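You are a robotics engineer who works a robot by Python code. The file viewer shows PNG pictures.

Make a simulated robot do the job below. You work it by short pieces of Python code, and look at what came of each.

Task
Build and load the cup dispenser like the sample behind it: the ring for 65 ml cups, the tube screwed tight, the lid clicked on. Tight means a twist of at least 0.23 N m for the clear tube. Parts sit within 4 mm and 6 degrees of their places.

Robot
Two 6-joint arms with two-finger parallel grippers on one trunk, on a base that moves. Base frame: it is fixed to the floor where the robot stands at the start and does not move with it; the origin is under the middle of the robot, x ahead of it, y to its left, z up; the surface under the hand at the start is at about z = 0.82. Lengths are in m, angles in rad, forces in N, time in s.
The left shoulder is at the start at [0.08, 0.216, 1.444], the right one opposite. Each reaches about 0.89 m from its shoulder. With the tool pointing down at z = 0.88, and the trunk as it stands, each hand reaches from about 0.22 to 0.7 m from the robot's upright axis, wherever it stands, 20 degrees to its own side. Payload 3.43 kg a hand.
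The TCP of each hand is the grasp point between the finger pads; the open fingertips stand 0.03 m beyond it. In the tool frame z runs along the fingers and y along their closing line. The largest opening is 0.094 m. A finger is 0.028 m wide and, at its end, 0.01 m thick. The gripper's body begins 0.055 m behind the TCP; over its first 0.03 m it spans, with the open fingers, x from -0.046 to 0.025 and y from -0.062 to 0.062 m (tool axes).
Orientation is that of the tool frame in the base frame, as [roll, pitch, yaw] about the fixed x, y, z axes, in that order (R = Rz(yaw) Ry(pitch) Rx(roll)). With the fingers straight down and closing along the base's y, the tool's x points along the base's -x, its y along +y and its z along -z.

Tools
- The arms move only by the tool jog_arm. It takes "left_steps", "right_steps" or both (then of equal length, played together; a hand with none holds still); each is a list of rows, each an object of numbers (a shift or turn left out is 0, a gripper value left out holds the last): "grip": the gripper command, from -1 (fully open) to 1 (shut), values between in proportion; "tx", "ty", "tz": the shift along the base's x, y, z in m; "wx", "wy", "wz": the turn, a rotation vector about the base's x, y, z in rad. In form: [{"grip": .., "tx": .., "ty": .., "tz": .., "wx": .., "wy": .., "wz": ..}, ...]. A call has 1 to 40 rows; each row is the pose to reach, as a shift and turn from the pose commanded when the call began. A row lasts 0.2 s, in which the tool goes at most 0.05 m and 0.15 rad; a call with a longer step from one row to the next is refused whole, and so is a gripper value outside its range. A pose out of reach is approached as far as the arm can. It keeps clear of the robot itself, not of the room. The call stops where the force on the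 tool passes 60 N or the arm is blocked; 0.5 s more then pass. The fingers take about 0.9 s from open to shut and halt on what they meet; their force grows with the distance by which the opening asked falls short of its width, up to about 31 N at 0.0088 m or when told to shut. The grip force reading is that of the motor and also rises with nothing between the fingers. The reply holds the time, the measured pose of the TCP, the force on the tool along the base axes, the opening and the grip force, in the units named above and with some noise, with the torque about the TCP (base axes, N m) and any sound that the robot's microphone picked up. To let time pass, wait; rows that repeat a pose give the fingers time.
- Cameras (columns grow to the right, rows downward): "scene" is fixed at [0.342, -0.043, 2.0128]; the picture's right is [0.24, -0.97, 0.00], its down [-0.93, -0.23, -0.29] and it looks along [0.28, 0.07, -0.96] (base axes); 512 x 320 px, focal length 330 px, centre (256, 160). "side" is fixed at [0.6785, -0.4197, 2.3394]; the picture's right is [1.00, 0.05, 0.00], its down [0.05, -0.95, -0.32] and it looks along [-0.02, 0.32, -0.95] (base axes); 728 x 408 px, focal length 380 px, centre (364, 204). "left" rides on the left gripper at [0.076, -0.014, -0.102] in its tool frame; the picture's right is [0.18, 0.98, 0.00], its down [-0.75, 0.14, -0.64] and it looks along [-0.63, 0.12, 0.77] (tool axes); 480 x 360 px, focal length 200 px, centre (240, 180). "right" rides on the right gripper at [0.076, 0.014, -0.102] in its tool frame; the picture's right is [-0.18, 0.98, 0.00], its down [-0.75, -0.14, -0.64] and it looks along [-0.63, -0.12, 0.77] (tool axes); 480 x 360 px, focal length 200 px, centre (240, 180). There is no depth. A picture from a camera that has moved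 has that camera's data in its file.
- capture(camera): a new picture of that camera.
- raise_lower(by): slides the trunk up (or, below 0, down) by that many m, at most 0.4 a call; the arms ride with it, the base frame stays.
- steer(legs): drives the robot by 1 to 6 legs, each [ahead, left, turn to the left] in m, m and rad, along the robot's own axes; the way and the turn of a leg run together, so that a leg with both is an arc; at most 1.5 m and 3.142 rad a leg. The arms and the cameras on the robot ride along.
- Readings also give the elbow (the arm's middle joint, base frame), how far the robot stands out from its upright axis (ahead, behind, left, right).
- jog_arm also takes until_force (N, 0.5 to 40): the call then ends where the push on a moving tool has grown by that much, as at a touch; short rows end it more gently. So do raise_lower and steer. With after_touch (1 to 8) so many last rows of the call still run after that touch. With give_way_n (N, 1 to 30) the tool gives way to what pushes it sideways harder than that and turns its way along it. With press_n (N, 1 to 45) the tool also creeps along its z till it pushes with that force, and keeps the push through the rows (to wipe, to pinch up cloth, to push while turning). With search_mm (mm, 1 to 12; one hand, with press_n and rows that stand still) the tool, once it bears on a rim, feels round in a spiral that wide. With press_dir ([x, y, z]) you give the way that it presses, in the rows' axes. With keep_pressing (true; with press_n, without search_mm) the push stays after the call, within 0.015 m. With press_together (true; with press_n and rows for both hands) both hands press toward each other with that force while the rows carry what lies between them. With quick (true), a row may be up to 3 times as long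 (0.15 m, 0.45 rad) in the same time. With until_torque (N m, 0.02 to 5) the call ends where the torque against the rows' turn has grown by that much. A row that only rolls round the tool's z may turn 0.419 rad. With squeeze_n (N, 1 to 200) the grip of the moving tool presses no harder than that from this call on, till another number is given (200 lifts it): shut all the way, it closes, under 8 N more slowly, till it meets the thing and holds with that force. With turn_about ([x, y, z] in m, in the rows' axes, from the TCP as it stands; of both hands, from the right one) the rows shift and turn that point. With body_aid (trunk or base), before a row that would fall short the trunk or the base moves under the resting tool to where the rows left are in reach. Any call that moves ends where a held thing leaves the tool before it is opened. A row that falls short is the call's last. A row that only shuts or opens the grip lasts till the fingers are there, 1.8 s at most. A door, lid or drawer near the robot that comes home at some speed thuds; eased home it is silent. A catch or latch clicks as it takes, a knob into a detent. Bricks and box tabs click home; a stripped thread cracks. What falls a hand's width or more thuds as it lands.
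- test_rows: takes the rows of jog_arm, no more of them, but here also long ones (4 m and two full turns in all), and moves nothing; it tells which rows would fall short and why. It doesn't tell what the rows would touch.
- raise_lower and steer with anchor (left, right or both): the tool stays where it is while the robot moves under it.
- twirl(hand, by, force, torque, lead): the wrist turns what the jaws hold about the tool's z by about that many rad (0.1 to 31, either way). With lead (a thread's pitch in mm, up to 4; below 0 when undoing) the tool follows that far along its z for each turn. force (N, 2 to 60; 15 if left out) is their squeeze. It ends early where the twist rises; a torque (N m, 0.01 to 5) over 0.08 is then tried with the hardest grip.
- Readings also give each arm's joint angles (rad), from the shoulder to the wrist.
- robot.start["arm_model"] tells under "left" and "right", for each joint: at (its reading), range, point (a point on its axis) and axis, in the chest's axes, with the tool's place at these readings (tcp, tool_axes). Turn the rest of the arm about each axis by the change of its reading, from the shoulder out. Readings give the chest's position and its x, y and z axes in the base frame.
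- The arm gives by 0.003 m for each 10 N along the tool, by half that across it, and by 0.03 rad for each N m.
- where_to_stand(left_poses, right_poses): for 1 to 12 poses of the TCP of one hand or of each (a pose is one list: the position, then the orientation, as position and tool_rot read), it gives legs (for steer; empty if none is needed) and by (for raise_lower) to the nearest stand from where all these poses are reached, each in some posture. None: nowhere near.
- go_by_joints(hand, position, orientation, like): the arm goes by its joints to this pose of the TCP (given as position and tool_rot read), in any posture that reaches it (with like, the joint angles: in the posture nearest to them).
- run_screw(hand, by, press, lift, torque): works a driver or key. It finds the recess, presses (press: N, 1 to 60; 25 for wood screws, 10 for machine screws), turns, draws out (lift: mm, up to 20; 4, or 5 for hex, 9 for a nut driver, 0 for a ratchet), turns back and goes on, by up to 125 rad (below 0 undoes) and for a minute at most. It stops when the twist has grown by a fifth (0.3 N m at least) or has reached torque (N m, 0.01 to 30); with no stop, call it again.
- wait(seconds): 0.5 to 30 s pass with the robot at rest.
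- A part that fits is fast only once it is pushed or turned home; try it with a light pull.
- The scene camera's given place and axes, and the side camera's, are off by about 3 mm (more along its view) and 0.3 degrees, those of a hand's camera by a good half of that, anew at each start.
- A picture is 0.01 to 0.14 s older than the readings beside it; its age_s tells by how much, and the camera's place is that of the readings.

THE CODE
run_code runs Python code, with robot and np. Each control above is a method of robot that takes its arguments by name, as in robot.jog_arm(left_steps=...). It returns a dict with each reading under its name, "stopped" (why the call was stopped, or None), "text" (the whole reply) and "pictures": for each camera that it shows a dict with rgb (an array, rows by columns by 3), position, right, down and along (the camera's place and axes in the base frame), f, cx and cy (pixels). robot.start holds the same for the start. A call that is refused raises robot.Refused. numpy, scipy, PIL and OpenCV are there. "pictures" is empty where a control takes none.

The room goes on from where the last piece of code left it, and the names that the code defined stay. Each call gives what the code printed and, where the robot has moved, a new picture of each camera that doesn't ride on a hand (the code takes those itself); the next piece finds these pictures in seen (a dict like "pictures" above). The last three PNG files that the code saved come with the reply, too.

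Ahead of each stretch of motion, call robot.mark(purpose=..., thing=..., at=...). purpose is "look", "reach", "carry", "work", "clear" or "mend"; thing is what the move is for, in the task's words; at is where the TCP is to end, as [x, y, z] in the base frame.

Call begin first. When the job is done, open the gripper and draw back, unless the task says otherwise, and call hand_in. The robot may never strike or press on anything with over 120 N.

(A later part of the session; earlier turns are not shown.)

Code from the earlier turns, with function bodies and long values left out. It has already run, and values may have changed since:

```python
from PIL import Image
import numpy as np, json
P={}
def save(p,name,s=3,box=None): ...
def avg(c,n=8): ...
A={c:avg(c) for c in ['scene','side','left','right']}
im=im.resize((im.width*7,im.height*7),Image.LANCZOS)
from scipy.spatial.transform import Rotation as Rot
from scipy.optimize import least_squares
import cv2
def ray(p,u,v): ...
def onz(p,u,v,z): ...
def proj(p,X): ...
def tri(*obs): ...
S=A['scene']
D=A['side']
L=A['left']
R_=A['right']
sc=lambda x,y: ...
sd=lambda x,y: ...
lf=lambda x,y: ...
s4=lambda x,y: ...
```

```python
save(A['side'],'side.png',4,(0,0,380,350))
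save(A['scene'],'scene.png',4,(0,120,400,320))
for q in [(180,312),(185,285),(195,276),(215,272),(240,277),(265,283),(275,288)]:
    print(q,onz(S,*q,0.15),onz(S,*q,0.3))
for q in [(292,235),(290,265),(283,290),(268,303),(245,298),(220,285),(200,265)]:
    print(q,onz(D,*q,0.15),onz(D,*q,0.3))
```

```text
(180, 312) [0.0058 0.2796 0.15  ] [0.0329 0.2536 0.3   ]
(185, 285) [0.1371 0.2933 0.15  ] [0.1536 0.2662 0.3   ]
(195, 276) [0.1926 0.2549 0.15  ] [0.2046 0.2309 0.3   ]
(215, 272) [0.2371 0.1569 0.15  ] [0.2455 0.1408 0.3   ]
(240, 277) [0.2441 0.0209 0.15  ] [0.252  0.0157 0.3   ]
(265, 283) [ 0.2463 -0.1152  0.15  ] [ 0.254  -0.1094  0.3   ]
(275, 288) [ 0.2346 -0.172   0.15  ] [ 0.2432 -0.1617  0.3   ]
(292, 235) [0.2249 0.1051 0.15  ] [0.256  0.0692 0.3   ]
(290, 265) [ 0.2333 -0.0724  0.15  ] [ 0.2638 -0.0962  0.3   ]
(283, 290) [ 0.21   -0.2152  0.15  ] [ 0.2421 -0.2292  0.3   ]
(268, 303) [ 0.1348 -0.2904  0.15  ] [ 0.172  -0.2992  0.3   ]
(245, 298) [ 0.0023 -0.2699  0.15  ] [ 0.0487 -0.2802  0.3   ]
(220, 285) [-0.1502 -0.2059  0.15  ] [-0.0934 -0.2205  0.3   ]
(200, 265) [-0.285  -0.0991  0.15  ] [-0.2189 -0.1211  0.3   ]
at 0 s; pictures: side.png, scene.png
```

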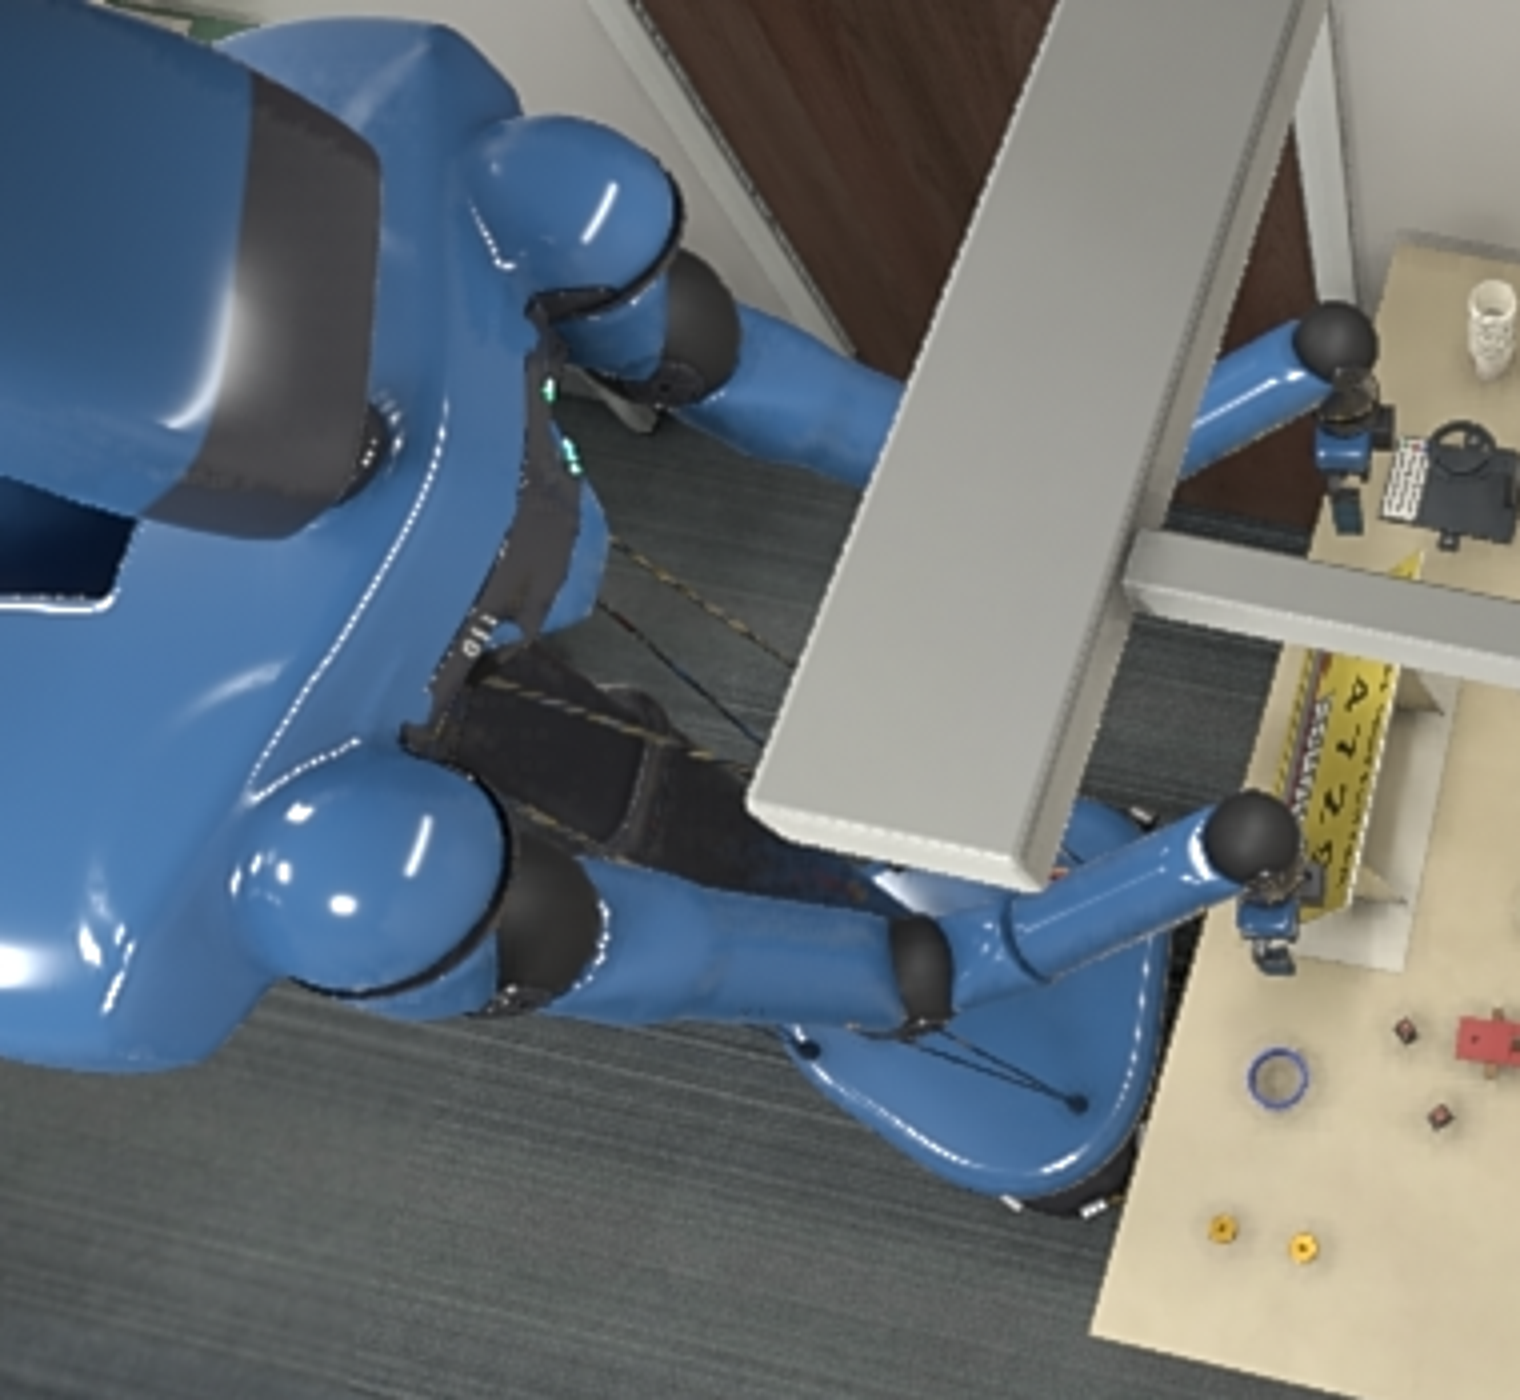

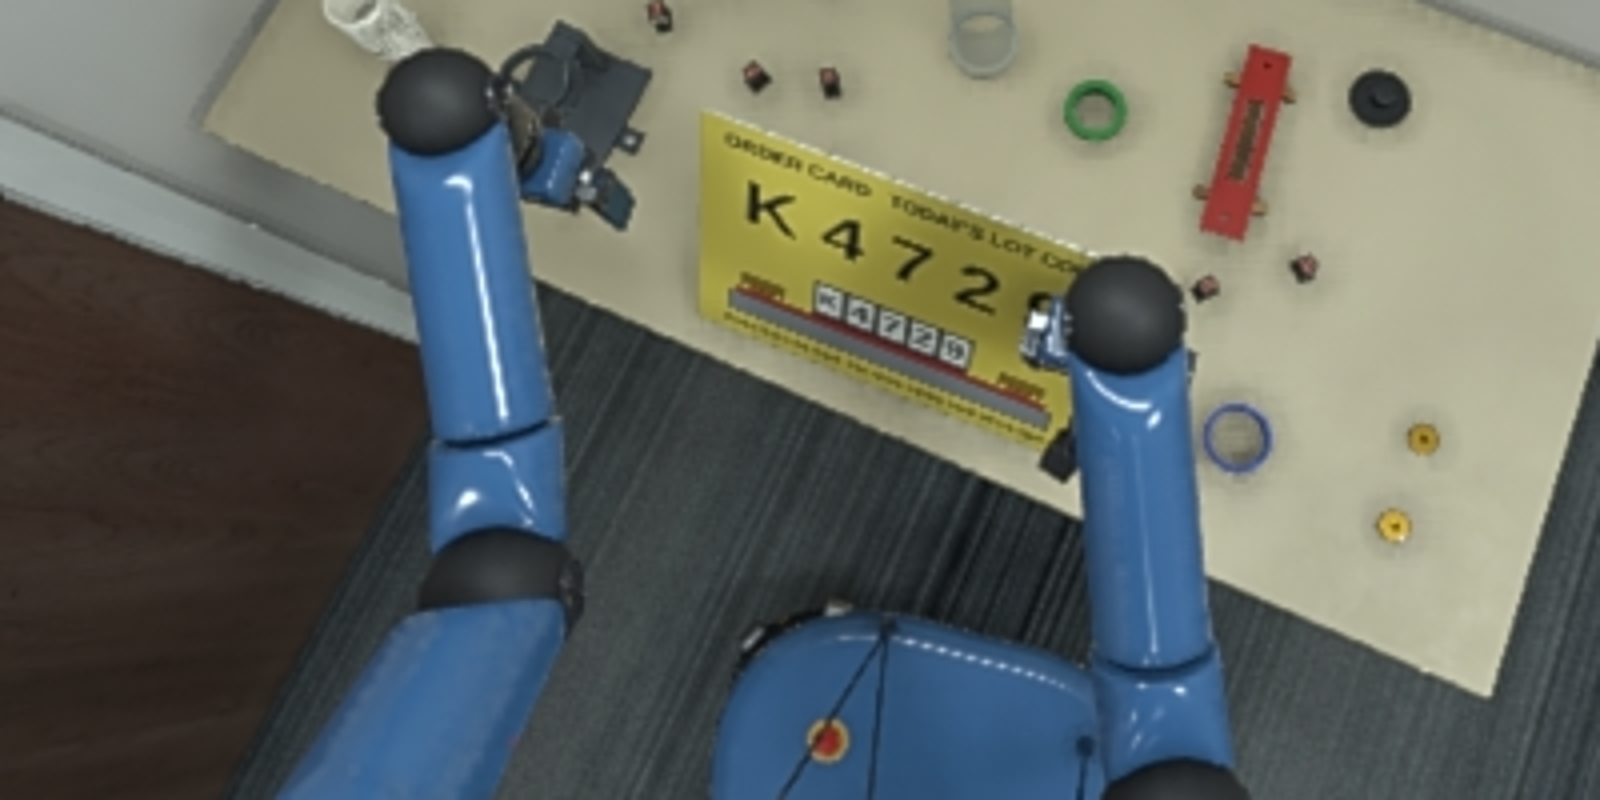

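```python
from scipy.ndimage import map_coordinates, gaussian_filter
from PIL import ImageDraw
def avg(c,n=6):
    rs=[robot.capture(camera=c) for i in range(n)]
    ps=[r['pictures'][c] for r in rs]
    p=dict(ps[-1]); p['f32']=np.mean([q['rgb'].astype(float) for q in ps],0)
    p['rgb']=np.clip(p['f32']+.5,0,255).astype(np.uint8)
    for k in ['position','right','down','along']: p[k]=np.mean([q[k] for q in ps],0)
    p['sd']=np.std([q['position'] for q in ps],0)
    p['last']=rs[-1]
    return p
L=avg('left',12);R_=avg('right',12)
print(L['sd'],L['position'],R_['position'],L['last'].keys())
def rectify(p,o,ex,ey,w,h,res):
    xs=(np.arange(int(w/res))+.5)*res; ys=(np.arange(int(h/res))+.5)*res
    X=np.array(o)+xs[None,:,None]*np.array(ex)+ys[:,None,None]*np.array(ey)
    uv=proj(p,X)-.5
    return cv2.remap(p['rgb'],uv[...,0].astype(np.float32),uv[...,1].astype(np.float32),cv2.INTER_CUBIC)
th=np.radians(-9.7); N=np.array([np.cos(th),np.sin(th),0]); T=np.array([-np.sin(th),np.cos(th),0])
o=np.array([0.5455,0.4421,0.826])+N*0.06+T*0.115
Image.fromarray(rectify(L,o,-T,-N,0.13,0.07,0.0001)).save('l.png')
im=rectify(R_,[0.54,-0.145,0.834],[0,-1,0],[-1,0,0],0.1,0.1,0.0001); Image.fromarray(im).save('r.png')
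im=rectify(L,[0.70,0.52,0.92],[0,-1,0],[-1,0,0],0.12,0.12,0.00012); Image.fromarray(im).save('l2.png')
```

```text
[0. 0. 0.] [0.4527 0.3792 1.1019] [ 0.4206 -0.05    1.1032] dict_keys(['stopped', 'text', 'taken', 'pictures'])
at 0 s; pictures: l.png, r.png, l2.png
```

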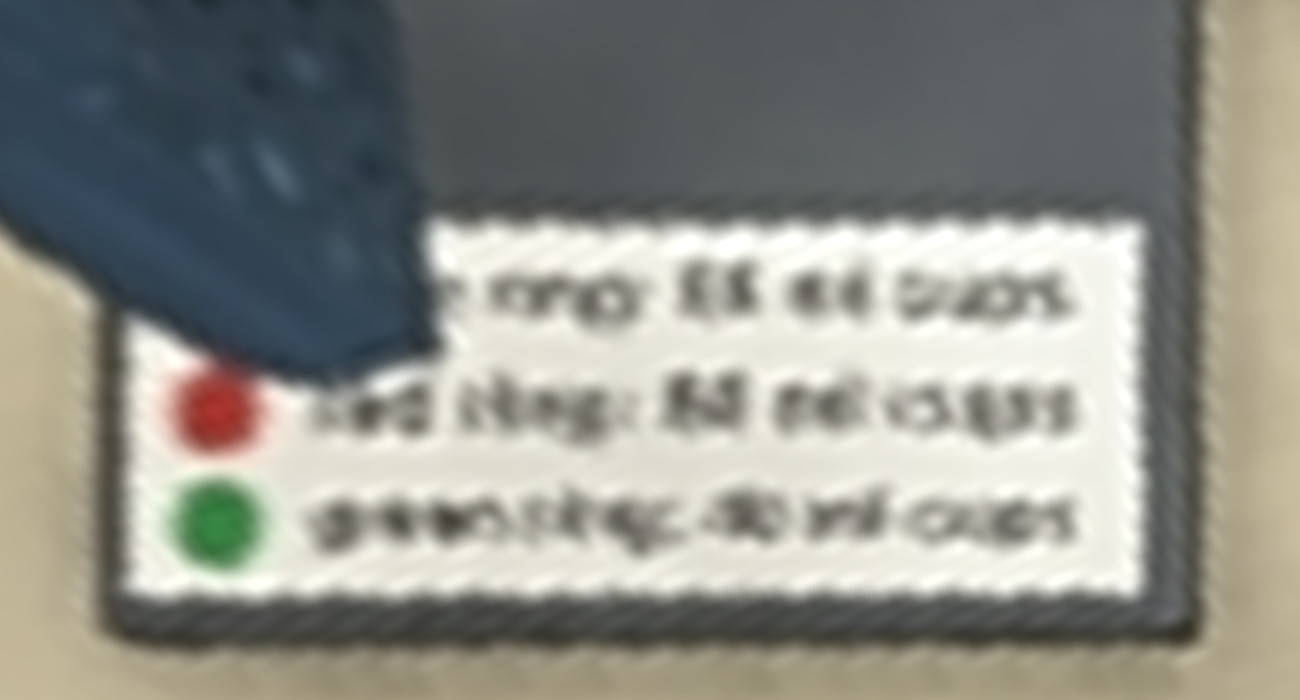

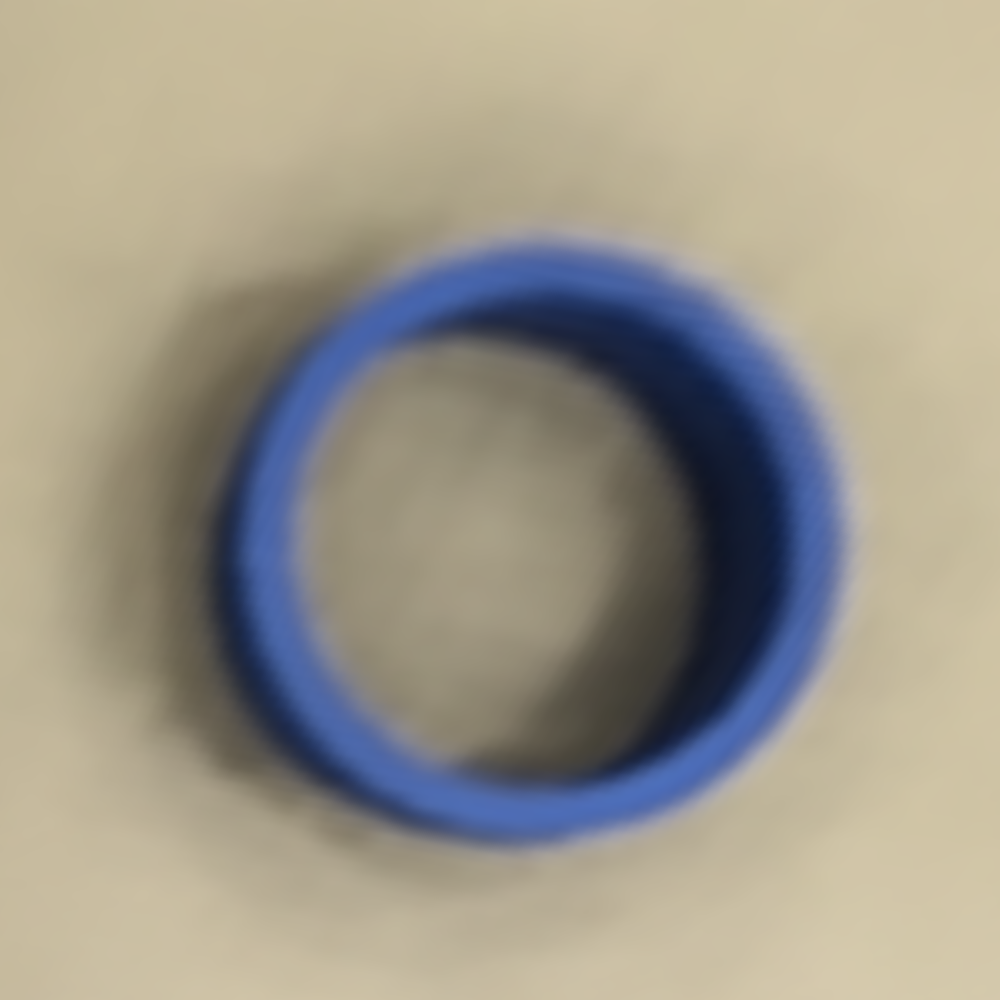

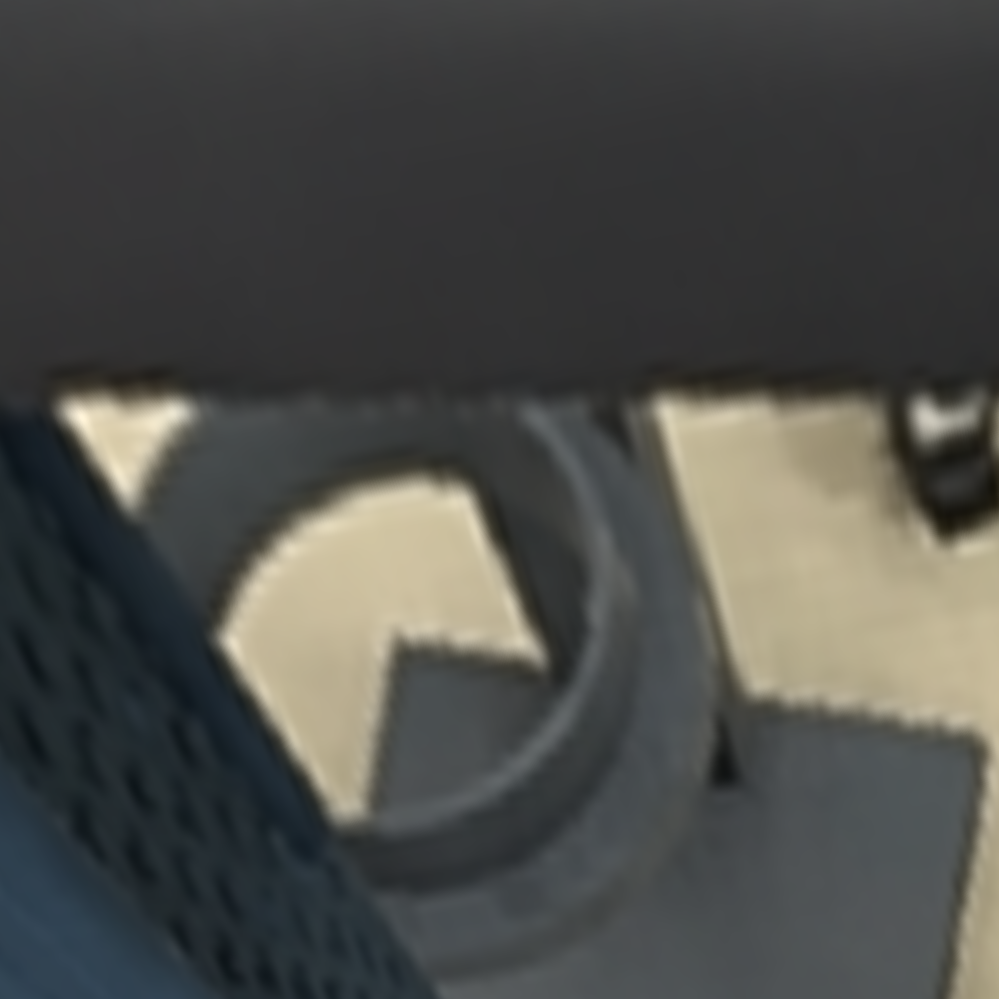

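```python
from PIL import ImageFont
import PIL; print(PIL.__version__)
font=ImageFont.load_default(size=80)
def textimg(s,stroke=0):
    b=font.getbbox(s,stroke_width=stroke); im=Image.new('L',(b[2]-b[0]+40,b[3]-b[1]+40),0)
    ImageDraw.Draw(im).text((20-b[0],20-b[1]),s,font=font,fill=255,stroke_width=stroke)
    return np.asarray(im)/255.
g=L['f32'].mean(2)
o=np.array([0.5455,0.4421,0.826])+N*0.06+T*0.115
u0,u1,v0,v1=255,340,100,155
uu,vv=np.meshgrid(np.arange(u0,u1)+.5,np.arange(v0,v1)+.5)
XY=np.array([onz(L,a,b,0.826) for a,b in zip(uu.ravel(),vv.ravel())])-o
rx=(XY@-T).reshape(uu.shape)/1e-4; ry=(XY@-N).reshape(uu.shape)/1e-4
G=g[v0:v1,u0:u1]
def fitline(s,yc,xmin,init=None,stroke=1):
    ti=textimg(s,stroke); H,W=ti.shape
    m=(abs(ry-yc)<55)&(rx>xmin)&(rx<1110)
    def res(q):
        x0,x1,y0,h,sl,sk,b=q
        yy=ry-y0-sl*(rx-700)/400; xx=rx-sk*yy
        a=map_coordinates(gaussian_filter(ti,abs(b)+.5),[H/2+yy/h*(H-40),20+(xx-x0)/(x1-x0)*(W-40)],order=1)
        Bm=np.stack([np.ones(m.sum()),a[m],gaussian_filter(a,0.8)[m],gaussian_filter(a,1.6)[m]],1)
        c=np.linalg.lstsq(Bm,G[m],rcond=None)[0]; return Bm@c-G[m]
    r=least_squares(res,init if init is not None else [308,1075,yc,72,0,0,4],x_scale=[5,5,5,5,5,.05,2],diff_step=None)
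    return np.sqrt(np.mean(r.fun**2)),r.x
for name,yc,xm in [('blue',295,470),('red',412,450),('green',524,290)]:
    out=[]
    for n in [30,35,40,45,50,55,60,65,70,75,80,85,90,95]:
        e,q=fitline(f'{name} ring: {n} ml cups',yc,xm); out.append((round(e,2),n,np.round(q,1)))
    out.sort(key=lambda a:a[0]); print(name,[(a,b) for a,b,c in out[:6]],out[0][2])
```

```text
12.3.0
blue [(np.float64(13.68), 55), (np.float64(13.87), 85), (np.float64(14.05), 35), (np.float64(14.09), 95), (np.float64(14.13), 45), (np.float64(14.22), 65)] [ 311.4 1070.2  298.4   66.    -1.6   -0.     7. ]
red [(np.float64(16.15), 55), (np.float64(16.32), 65), (np.float64(16.4), 35), (np.float64(16.53), 85), (np.float64(16.56), 45), (np.float64(16.7), 30)] [ 322.4 1072.7  411.6   72.6   -3.1   -0.1    2.9]
green [(np.float64(13.76), 30), (np.float64(13.9), 35), (np.float64(13.91), 40), (np.float64(14.09), 45), (np.float64(14.15), 80), (np.float64(14.19), 90)] [ 309.3 1078.1  521.3   58.8   -0.7    0.     8.7]
at 0 s; pictures: none, as the robot has not moved
```

```python
def nt(X): X=np.asarray(X); return np.array([X@N,X@T,X[2]])
def W(n,t,z): return N*n+T*t+np.array([0,0,z])
r2=lambda x,y:(R_,x/2.5,y/2.5); l2=lambda x,y:(L,x/2.5,y/2.5)
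sd8=lambda x,y:(D,290+x/8,175+y/8)
print('card bottom right',nt(onz(*r2(582,67),0.822)),'bottom edge',nt(onz(*r2(1200,22),0.822)))
print('card bottom left',nt(onz(*l2(410,65),0.822)))
X,e=tri(l2(108,723),s4(541,511),sd(248,577)); print('top left',nt(X),e)
print('top edge by right cam',nt(onz(*r2(1200,718),X[2])),nt(onz(*r2(1045,722),X[2])))
print('top right',nt(onz(*sd8(378,412),X[2])))
for z in [0.85,0.9,0.95,1.0]: print(z,nt(onz(*r2(590,500),z)))
print('R tcp',nt(robot.start['right_position']),'L tcp',nt(robot.start['left_position']))
print('ring',nt([0.4858,-0.1985,0.834]))
```

```text
card bottom right [0.4353 0.0134 0.822 ] bottom edge [0.4246 0.278  0.822 ]
card bottom left [0.4224 0.3746 0.822 ]
top left [0.5534 0.3788 1.0489] [array([-0.59,  0.2 ]), array([-0.6 , -0.35]), array([-0.1 ,  0.53])]
top edge by right cam [0.5614 0.1738 1.0489] [0.5631 0.1352 1.0489]
top right [0.5704 0.0248 1.0489]
0.85 [0.6822 0.0099 0.85  ]
0.9 [0.631  0.0122 0.9   ]
0.95 [0.5798 0.0145 0.95  ]
1.0 [0.5286 0.0168 1.    ]
R tcp [0.5019 0.0199 0.9992] L tcp [0.4543 0.4773 1.0008]
ring [ 0.5123 -0.1138  0.834 ]
at 0 s; pictures: none, as the robot has not moved
```

```python
from scipy.interpolate import PchipInterpolator
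R0=np.diag([-1.,1,-1])
def Rt(yaw,tilt=0): return (Rot.from_euler('z',yaw,degrees=True)*Rot.from_euler('y',-tilt,degrees=True)).as_matrix()@R0
ST={'r':robot.start}
def pose(h,r=None):
    r=r or ST['r']; return np.array(r[h+'_position']),Rot.from_euler('xyz',r[h+'_tool_rot']).as_matrix()
def g_of(w): return float(np.clip(1-2*w/0.094,-1,1))
def path(h,wps,vmax=0.04,wmax=0.12,n=None,grip=None,start=None,ease=True):
    """wps: list of (pos,R or None); smooth rows relative to present pose"""
    p0,Rr=start or pose(h)
    pts=[np.zeros(6)]
    for p,Rw in wps:
        w=pts[-1][3:] if Rw is None else Rot.from_matrix(Rw@Rr.T).as_rotvec()
        pts.append(np.r_[np.array(p)-p0,w])
    pts=np.array(pts); d=np.diff(pts,axis=0)
    c=np.r_[0,np.cumsum(np.maximum(np.maximum(np.linalg.norm(d[:,:3],axis=1)/vmax,np.linalg.norm(d[:,3:],axis=1)/wmax),1e-6))]
    f=PchipInterpolator(c,pts) if len(pts)>2 else (lambda s: np.outer(s/c[-1],pts[1]))
    ss=np.linspace(0,c[-1],400); Q=f(ss); dq=np.diff(Q,axis=0)
    cc=np.r_[0,np.cumsum(np.maximum(np.maximum(np.linalg.norm(dq[:,:3],axis=1)/vmax,np.linalg.norm(dq[:,3:],axis=1)/wmax),1e-9))]
    if n is None: n=int(np.ceil(cc[-1]+(1.2 if ease else 0)))
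    wgt=np.ones(n)
    if ease and n>=3: wgt[0]=.5; wgt[-1]=.4
    s=np.interp(np.cumsum(wgt)/wgt.sum()*cc[-1],cc,ss); Q=f(s)
    rows=[dict(zip(['tx','ty','tz','wx','wy','wz'],map(float,q))) for q in Q]
    if grip is not None:
        for r in rows: r['grip']=grip
    return rows
def show(r,hs=('left','right')):
    print('t',r.get('clock'),'stopped',r['stopped'],'base',r.get('robot x, y, heading'),'chest',r.get('chest position'))
    for h in hs:
        if h+'_position' in r:
            print(h,r[h+'_position'],nt(r[h+'_position']),r[h+'_tool_rot'],'F',r[h+'_contact_force'],'M',r[h+'_torque'],'open',r[h+'_opening'],r[h+'_grasp_force'],'q',r[h+'_joint angles'],'elb',nt(r[h+'_elbow']))
    ex={k:v for k,v in r.items() if k not in robot.start}
    if ex: print(ex)
def jog(**k):
    r=robot.jog_arm(**k); ST['r']={**ST['r'],**r}; show(r); return r
ringP=np.array([0.4858,-0.1985,0.836])
hov=np.array([ringP[0]-0.002,ringP[1],0.895])
rr=path('right',[(W(0.497,-0.065,0.99),None),(hov,Rt(-9.7))],grip=g_of(0.082))
lp=np.array([0.565,0.50,0.965])
ll=path('left',[(lp,Rt(-5,25))],n=len(rr))
print(len(rr)); print(robot.test_rows(left_steps=ll,right_steps=rr)['text'])
robot.mark(purpose='reach',thing='blue ring (left hand reads the ring label on the stand)',at=hov.tolist())
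r=jog(left_steps=ll,right_steps=rr); print(r['text'])
L1=avg('left',10);R1=avg('right',10)
save(L1,'left.png',3);save(R1,'right.png',3)
Image.fromarray(rectify(L1,o,-T,-N,0.13,0.07,0.0001)).save('l.png')
```

```text
7
every row is in reach
t 1.9 stopped None base [0.0006, -0.0009, -0.0] chest [-0.0003, -0.0002, 1.443]
left [0.5636, 0.499, 0.9646] [0.4715 0.5868 0.9646] [-3.137, 0.438, 3.054] F [-0.5, -0.7, 0.1] M [-0.02, 0.0, 0.01] open 0.0941 0.1 q [0.634, 0.396, 0.0, 1.374, 0.291, -1.438, -0.714] elb [0.1645 0.3501 1.1255]
right [0.486, -0.1969, 0.895] [ 0.5122 -0.1122  0.895 ] [-3.14, 0.002, 2.971] F [-1.1, 0.1, -0.6] M [0.01, 0.02, 0.01] open 0.0822 0.0 q [-0.049, 0.136, 0.0, 1.581, -0.002, -1.717, 0.218] elb [ 0.201  -0.1816  1.089 ]
{"left joints allow a turn about the tool's z of": [2.269, -3.665], "right joints allow a turn about the tool's z of": [2.793, -3.142]}
clock: 1.9
left_position: [0.5636, 0.499, 0.9646]
left_tool_rot: [-3.137, 0.438, 3.054]
left_contact_force: [-0.5, -0.7, 0.1]
left_torque: [-0.02, 0.0, 0.01]
left_opening: 0.0941
left_grasp_force: 0.1
left_joint angles: [0.634, 0.396, 0.0, 1.374, 0.291, -1.438, -0.714]
left_elbow: [0.2211, 0.3174, 1.1255]
right_position: [0.486, -0.1969, 0.895]
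right_tool_rot: [-3.14, 0.002, 2.971]
right_contact_force: [-1.1, 0.1, -0.6]
right_torque: [0.01, 0.02, 0.01]
right_opening: 0.0822
right_grasp_force: 0.0
right_joint angles: [-0.049, 0.136, 0.0, 1.581, -0.002, -1.717, 0.218]
right_elbow: [0.1675, -0.2129, 1.089]
left joints allow a turn about the tool's z of: [2.269, -3.665]
right joints allow a turn about the tool's z of: [2.793, -3.142]
trunk travel left (down, up): [-0.775, 0.065]
robot x, y, heading: [0.0006, -0.0009, -0.0]
stands out: [0.594, 0.332, 0.565, 0.307]
chest position: [-0.0003, -0.0002, 1.443]
chest axes: [[1.0, 0.0, -0.0004], [0.0, 1.0, 0.0001], [0.0004, -0.0001, 1.0]]
at 2 s; pictures: scene, side, left.png, right.png, l.png
```

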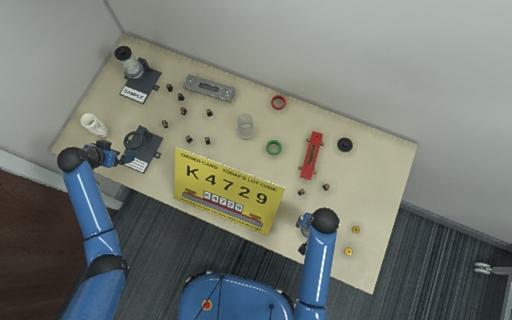

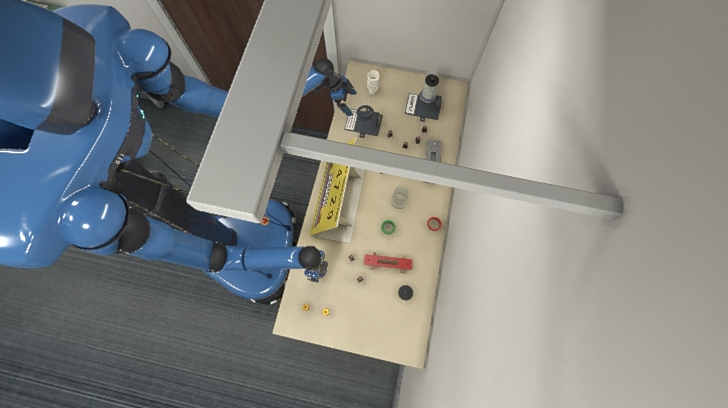

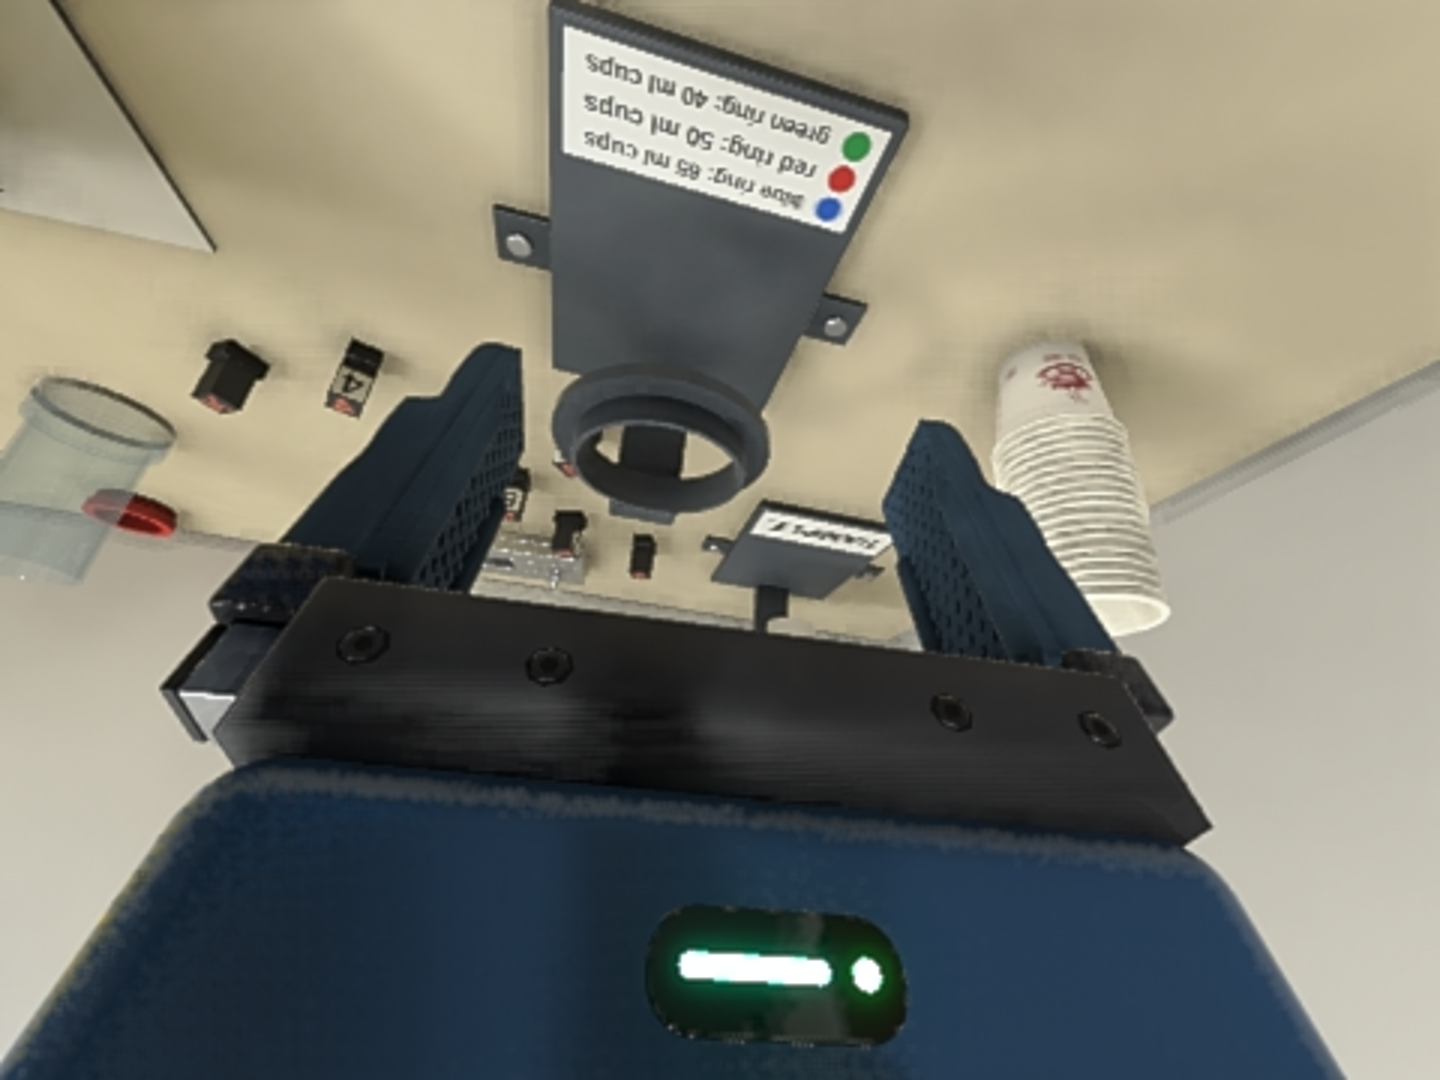

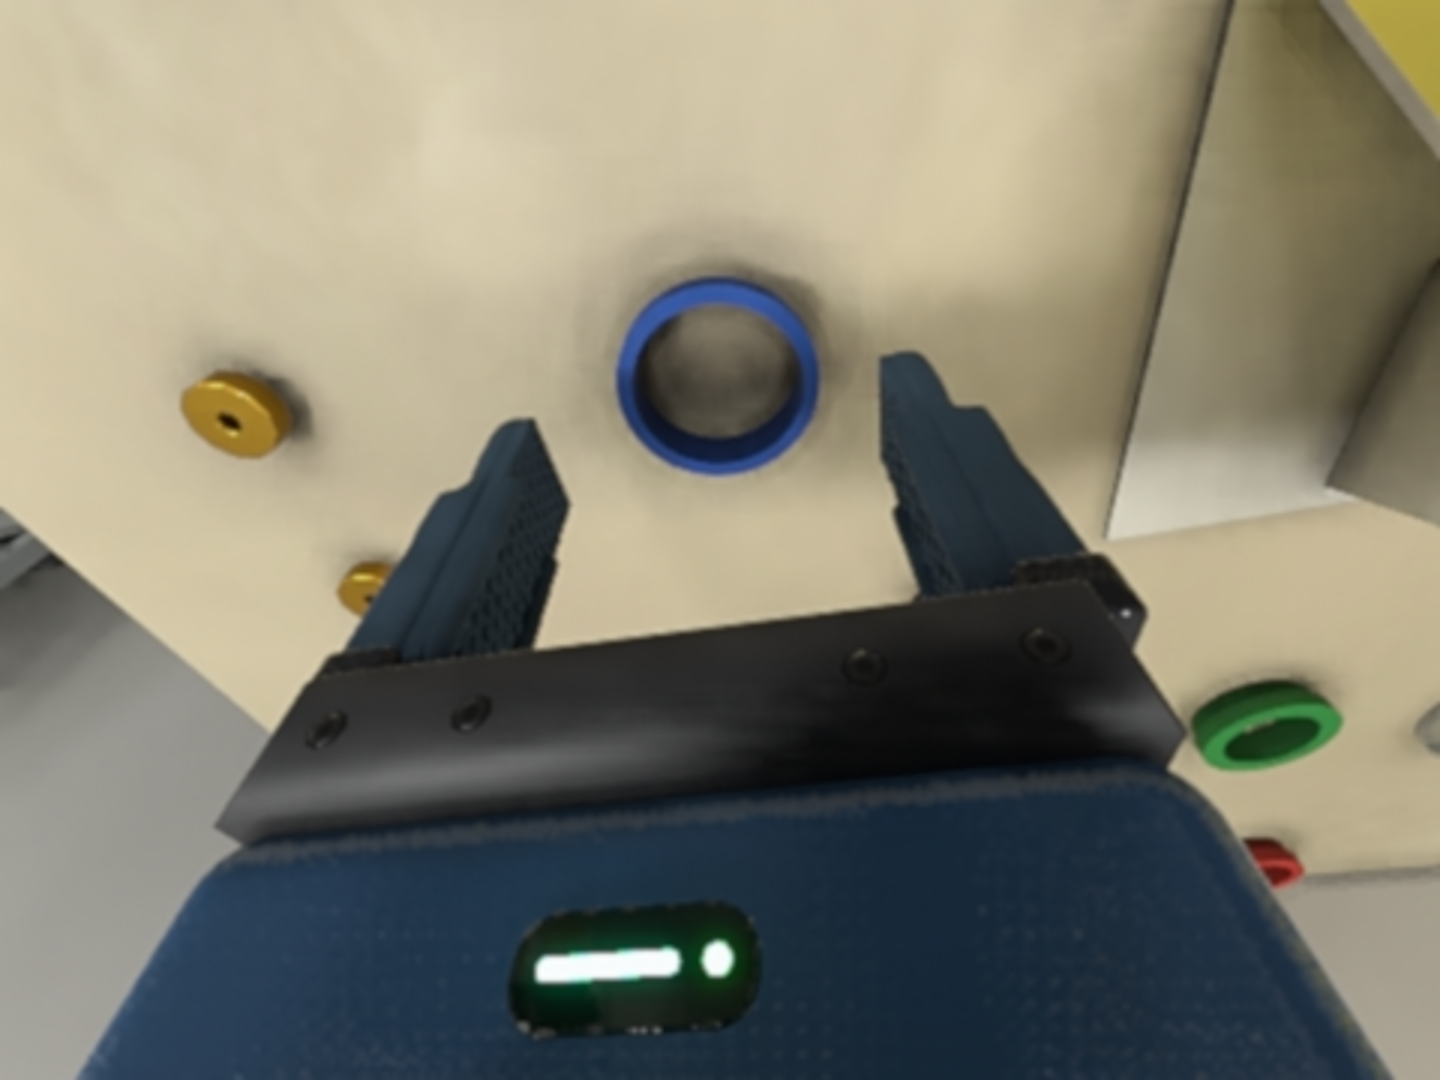

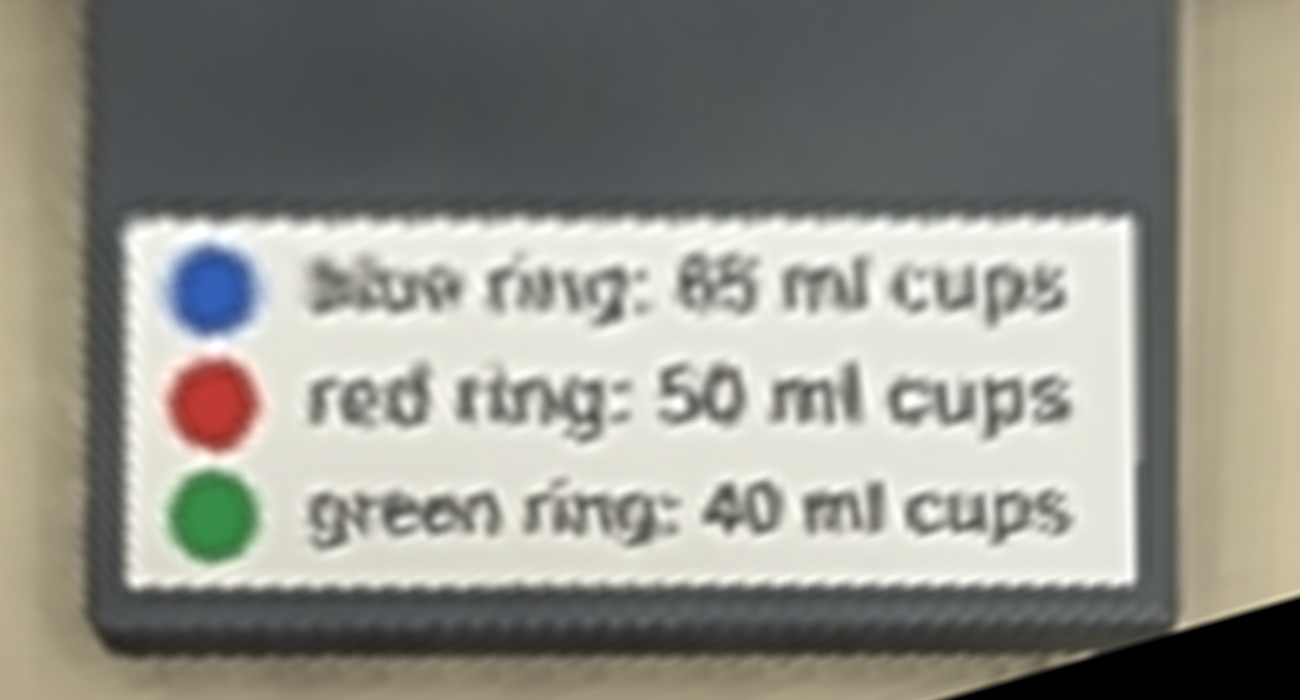

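```python
def circ(c,r,a0=0,a1=360,n=90,ax=None):
    a=np.radians(np.linspace(a0,a1,n)); P=np.stack([np.cos(a),np.sin(a),0*a],1)*r
    if ax is not None: P=P@np.asarray(ax).T
    return np.array(c)+P
def overlay(p,name,box,s,curves,rot=False,gamma=1,pts=()):
    a=(255*(p['rgb']/255.)**gamma).astype(np.uint8)
    im=Image.fromarray(a).crop(box); im=im.resize((int(im.width*s),int(im.height*s)),Image.BICUBIC); d=ImageDraw.Draw(im)
    cols=['red','lime','yellow','cyan','magenta','orange','white']
    for i,C in enumerate(curves):
        uv=(proj(p,C)-box[:2])*s
        for q in uv: d.ellipse([q[0]-1.3,q[1]-1.3,q[0]+1.3,q[1]+1.3],fill=cols[i%7])
    for q in pts:
        q=(np.array(q)-box[:2])*s; d.ellipse([q[0]-1.5,q[1]-1.5,q[0]+1.5,q[1]+1.5],fill='white')
    if rot: im=im.rotate(180)
    im.save(name)
def edges(p,C,chan,sign,rng=2.5,cen=None):
    """subpixel edges along the outward normals of projected curve C; sign=+1: brighter outward, 0: either"""
    uv=proj(p,C); tg=np.gradient(uv,axis=0); nr=np.stack([tg[:,1],-tg[:,0]],1); nr/=np.linalg.norm(nr,axis=1)[:,None]
    if cen is not None: nr*=np.sign(((uv-proj(p,cen))*nr).sum(1))[:,None]
    im=gaussian_filter(chan(p['f32']),0.5); s=np.linspace(-rng,rng,51); out=[]
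    for q,n_ in zip(uv,nr):
        P=q+s[:,None]*n_-.5; v=np.gradient(map_coordinates(im,[P[:,1],P[:,0]],order=3)); v=abs(v) if sign==0 else v*sign
        i=np.argmax(v)
        if 0<i<50: out.append(q+s[i]*n_)
    return np.array(out)
def circ_res(p,uv,c,r):
    X=np.array([onz(p,a,b,c[2]) for a,b in uv]); d=X-c; e=c+d/np.linalg.norm(d,axis=1)[:,None]*r
    tg=np.cross([0,0,1],d); tg/=np.linalg.norm(tg,axis=1)[:,None]
    a=proj(p,e); t=proj(p,e+tg*1e-4)-a; t/=np.linalg.norm(t,axis=1)[:,None]
    return (uv-a)[:,0]*t[:,1]-(uv-a)[:,1]*t[:,0]
blue=lambda f:f[...,2]-f[...,0]; lum=lambda f:f.mean(2)
c=ringP.copy(); ro=0.030
for it in range(3):
    E0=edges(R_,circ(c,ro,-170,40,40),lum,1,3,c); E1=edges(R1,circ(c,ro,-100,100,40),lum,1,4,c); E2=edges(R1,circ(c,ro-0.0053,100,260,30),lum,-1,4,c); E3=edges(R_,circ(c,ro-0.0053,60,170,30),lum,-1,3,c)
    f=lambda q:np.r_[circ_res(R_,E0,q[:3],q[3]),circ_res(R1,E1,q[:3],q[3]),circ_res(R1,E2,q[:3],q[4]),circ_res(R_,E3,q[:3],q[4])]
    s=least_squares(f,np.r_[c,ro,ro-.005],loss='soft_l1',f_scale=.3,x_scale=.001); c=s.x[:3]; ro=s.x[3]; print(s.x,np.std(s.fun))
overlay(R1,'r.png',(195,80,285,170),10,[circ(c,ro),circ(c,s.x[4]),circ(c-[0,0,.016],s.x[4]),circ(c-[0,0,.005],ro)],rot=True)
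overlay(L1,'l.png',(170,105,275,190),12,[],rot=True,gamma=.6)
overlay(L1,'l2.png',(0,100,410,220),3.6,[],rot=True,gamma=1)
```

```text
[ 0.4847 -0.197   0.8387  0.0289  0.0229] 1.633752156723629
[ 0.4856 -0.1963  0.8352  0.0298  0.0226] 1.6485814817915612
[ 0.4879 -0.1966  0.8309  0.0302  0.0258] 1.4496240787031538
at 2 s; pictures: r.png, l.png, l2.png
```

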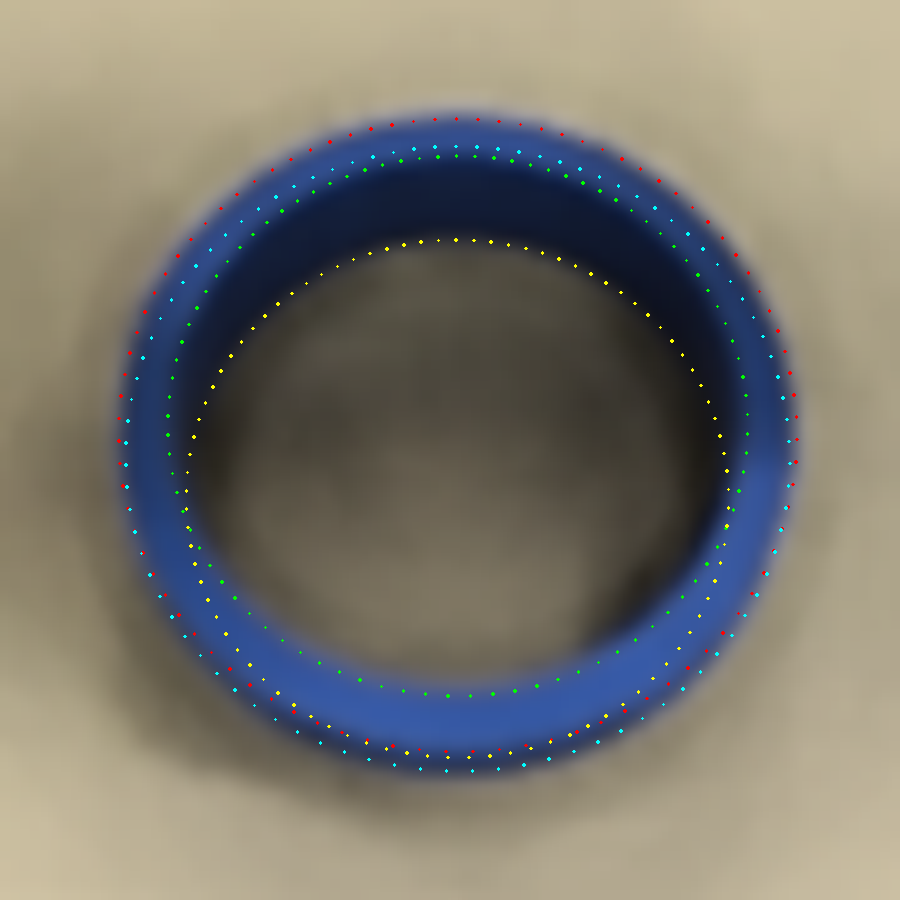

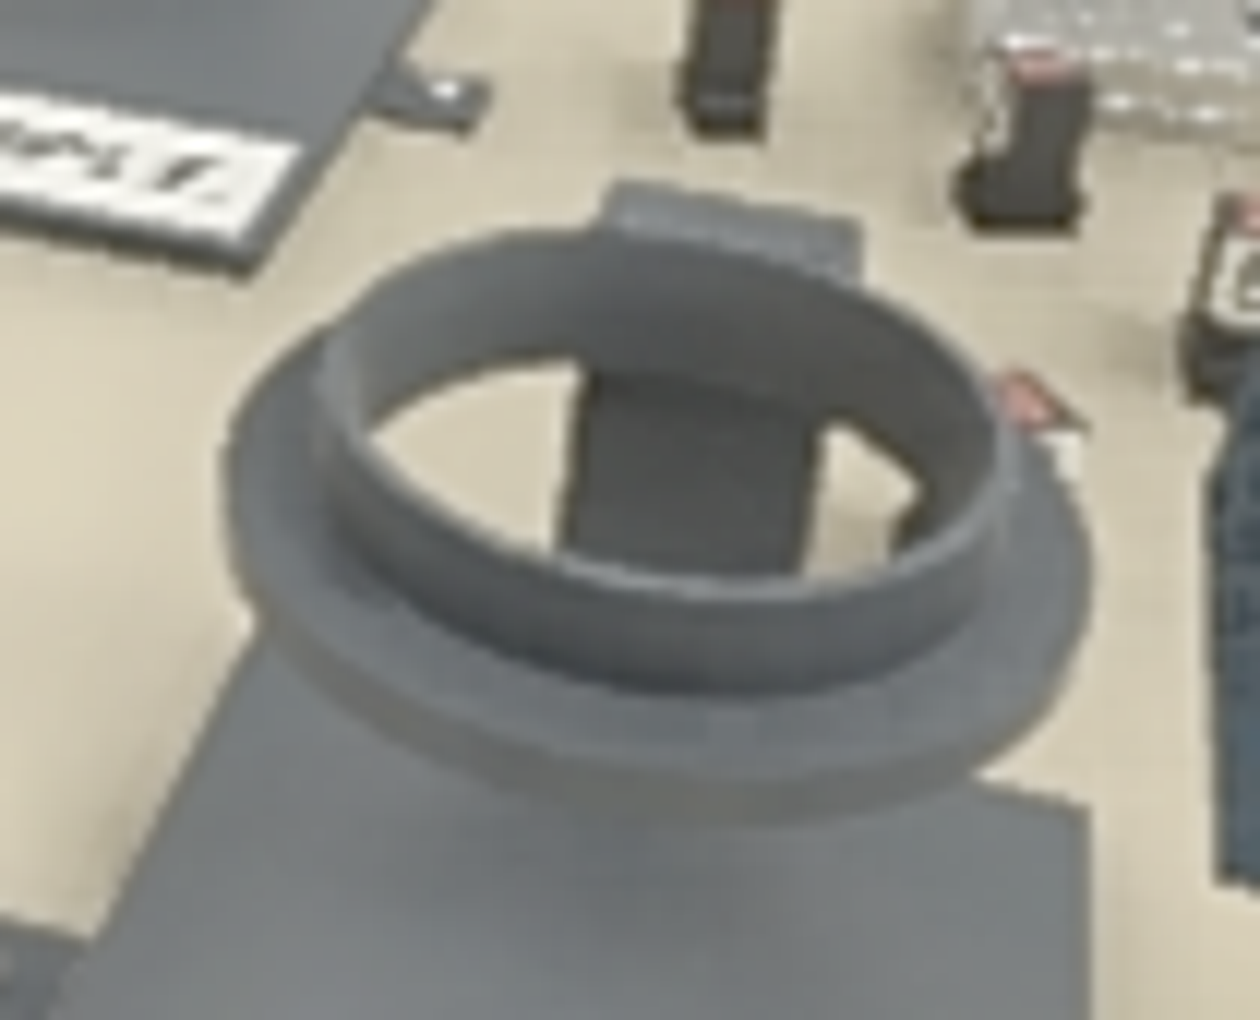

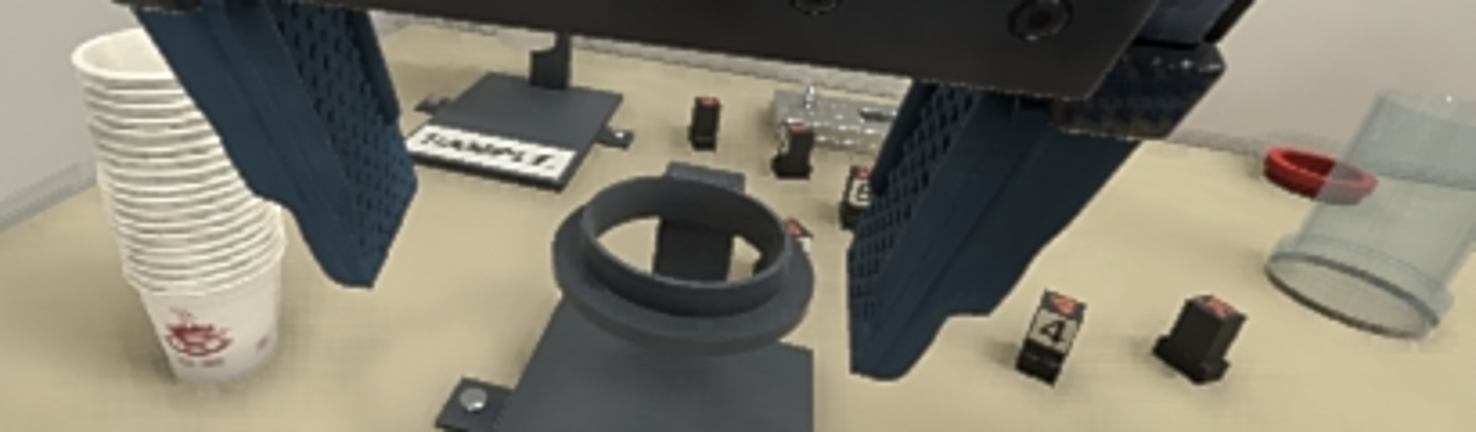

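```python
def fit1(p,c,ro,ri,far,z):
    c=np.array([c[0],c[1],z])
    for it in range(4):
        E1=edges(p,circ(c,ro,far-95,far+95,40),lum,1,3,c); E2=edges(p,circ(c,ri,far+130,far+230,25),lum,-1,3,c)
        f=lambda q:np.r_[circ_res(p,E1,np.r_[q[:2],z],q[2]),circ_res(p,E2,np.r_[q[:2],z],q[2]-0.0056)]
        s=least_squares(f,np.r_[c[:2],ro],loss='soft_l1',f_scale=.3,x_scale=.001); c=np.r_[s.x[:2],z]; ro=s.x[2]; ri=ro-0.0056
    return c,ro,np.std(s.fun),len(E1),len(E2)
for z in [0.826,0.831,0.836,0.841]:
    print(z,fit1(R_,onz(R_,138.5,100.5,z),.03,.0245,-66,z),fit1(R1,onz(R1,239.3,125.5,z),.03,.0245,0,z))
# other shared features in both right pictures
print('nut',tri((R_,48/2.5,228/2.5),(R1,229/3,421/3)),tri((R_,48/2.5,228/2.5),(R1,229/3,421/3),sd8(124,1056)))
for p in (R_,R1): print(p['position'],p['right'],p['down'],p['along'])
def camtool(p,h,r):
    t,Rr=pose(h,r); return Rr.T@(p['position']-t),Rr.T@np.array([p['right'],p['down'],p['along']]).T
print(camtool(R1,'right',ST['r']),camtool(R_,'right',robot.start))
overlay(R1,'r.png',(130,80,350,230),6,[],rot=True,gamma=.7)
```

```text
Traceback (most recent call last):
  File "code10", line 10, in <module>
    print(z,fit1(R_,onz(R_,138.5,100.5,z),.03,.0245,-66,z),fit1(R1,onz(R1,239.3,125.5,z),.03,.0245,0,z))
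                                                           ~~~~^^^^^^^^^^^^^^^^^^^^^^^^^^^^^^^^^^^^^^^^
  File "code10", line 7, in fit1
    s=least_squares(f,np.r_[c[:2],ro],loss='soft_l1',f_scale=.3,x_scale=.001); c=np.r_[s.x[:2],z]; ro=s.x[2]; ri=ro-0.0056
  File "code10", line 6, in <lambda>
    f=lambda q:np.r_[circ_res(p,E1,np.r_[q[:2],z],q[2]),circ_res(p,E2,np.r_[q[:2],z],q[2]-0.0056)]
                                                        ~~~~~~~~^^^^^^^^^^^^^^^^^^^^^^^^^^^^^^^^^
  File "code9", line 28, in circ_res
    X=np.array([onz(p,a,b,c[2]) for a,b in uv]); d=X-c; e=c+d/np.linalg.norm(d,axis=1)[:,None]*r
                                                   ~^~
ValueError: operands could not be broadcast together with shapes (0,) (3,)
at 2 s; pictures: none, as the robot has not moved
```

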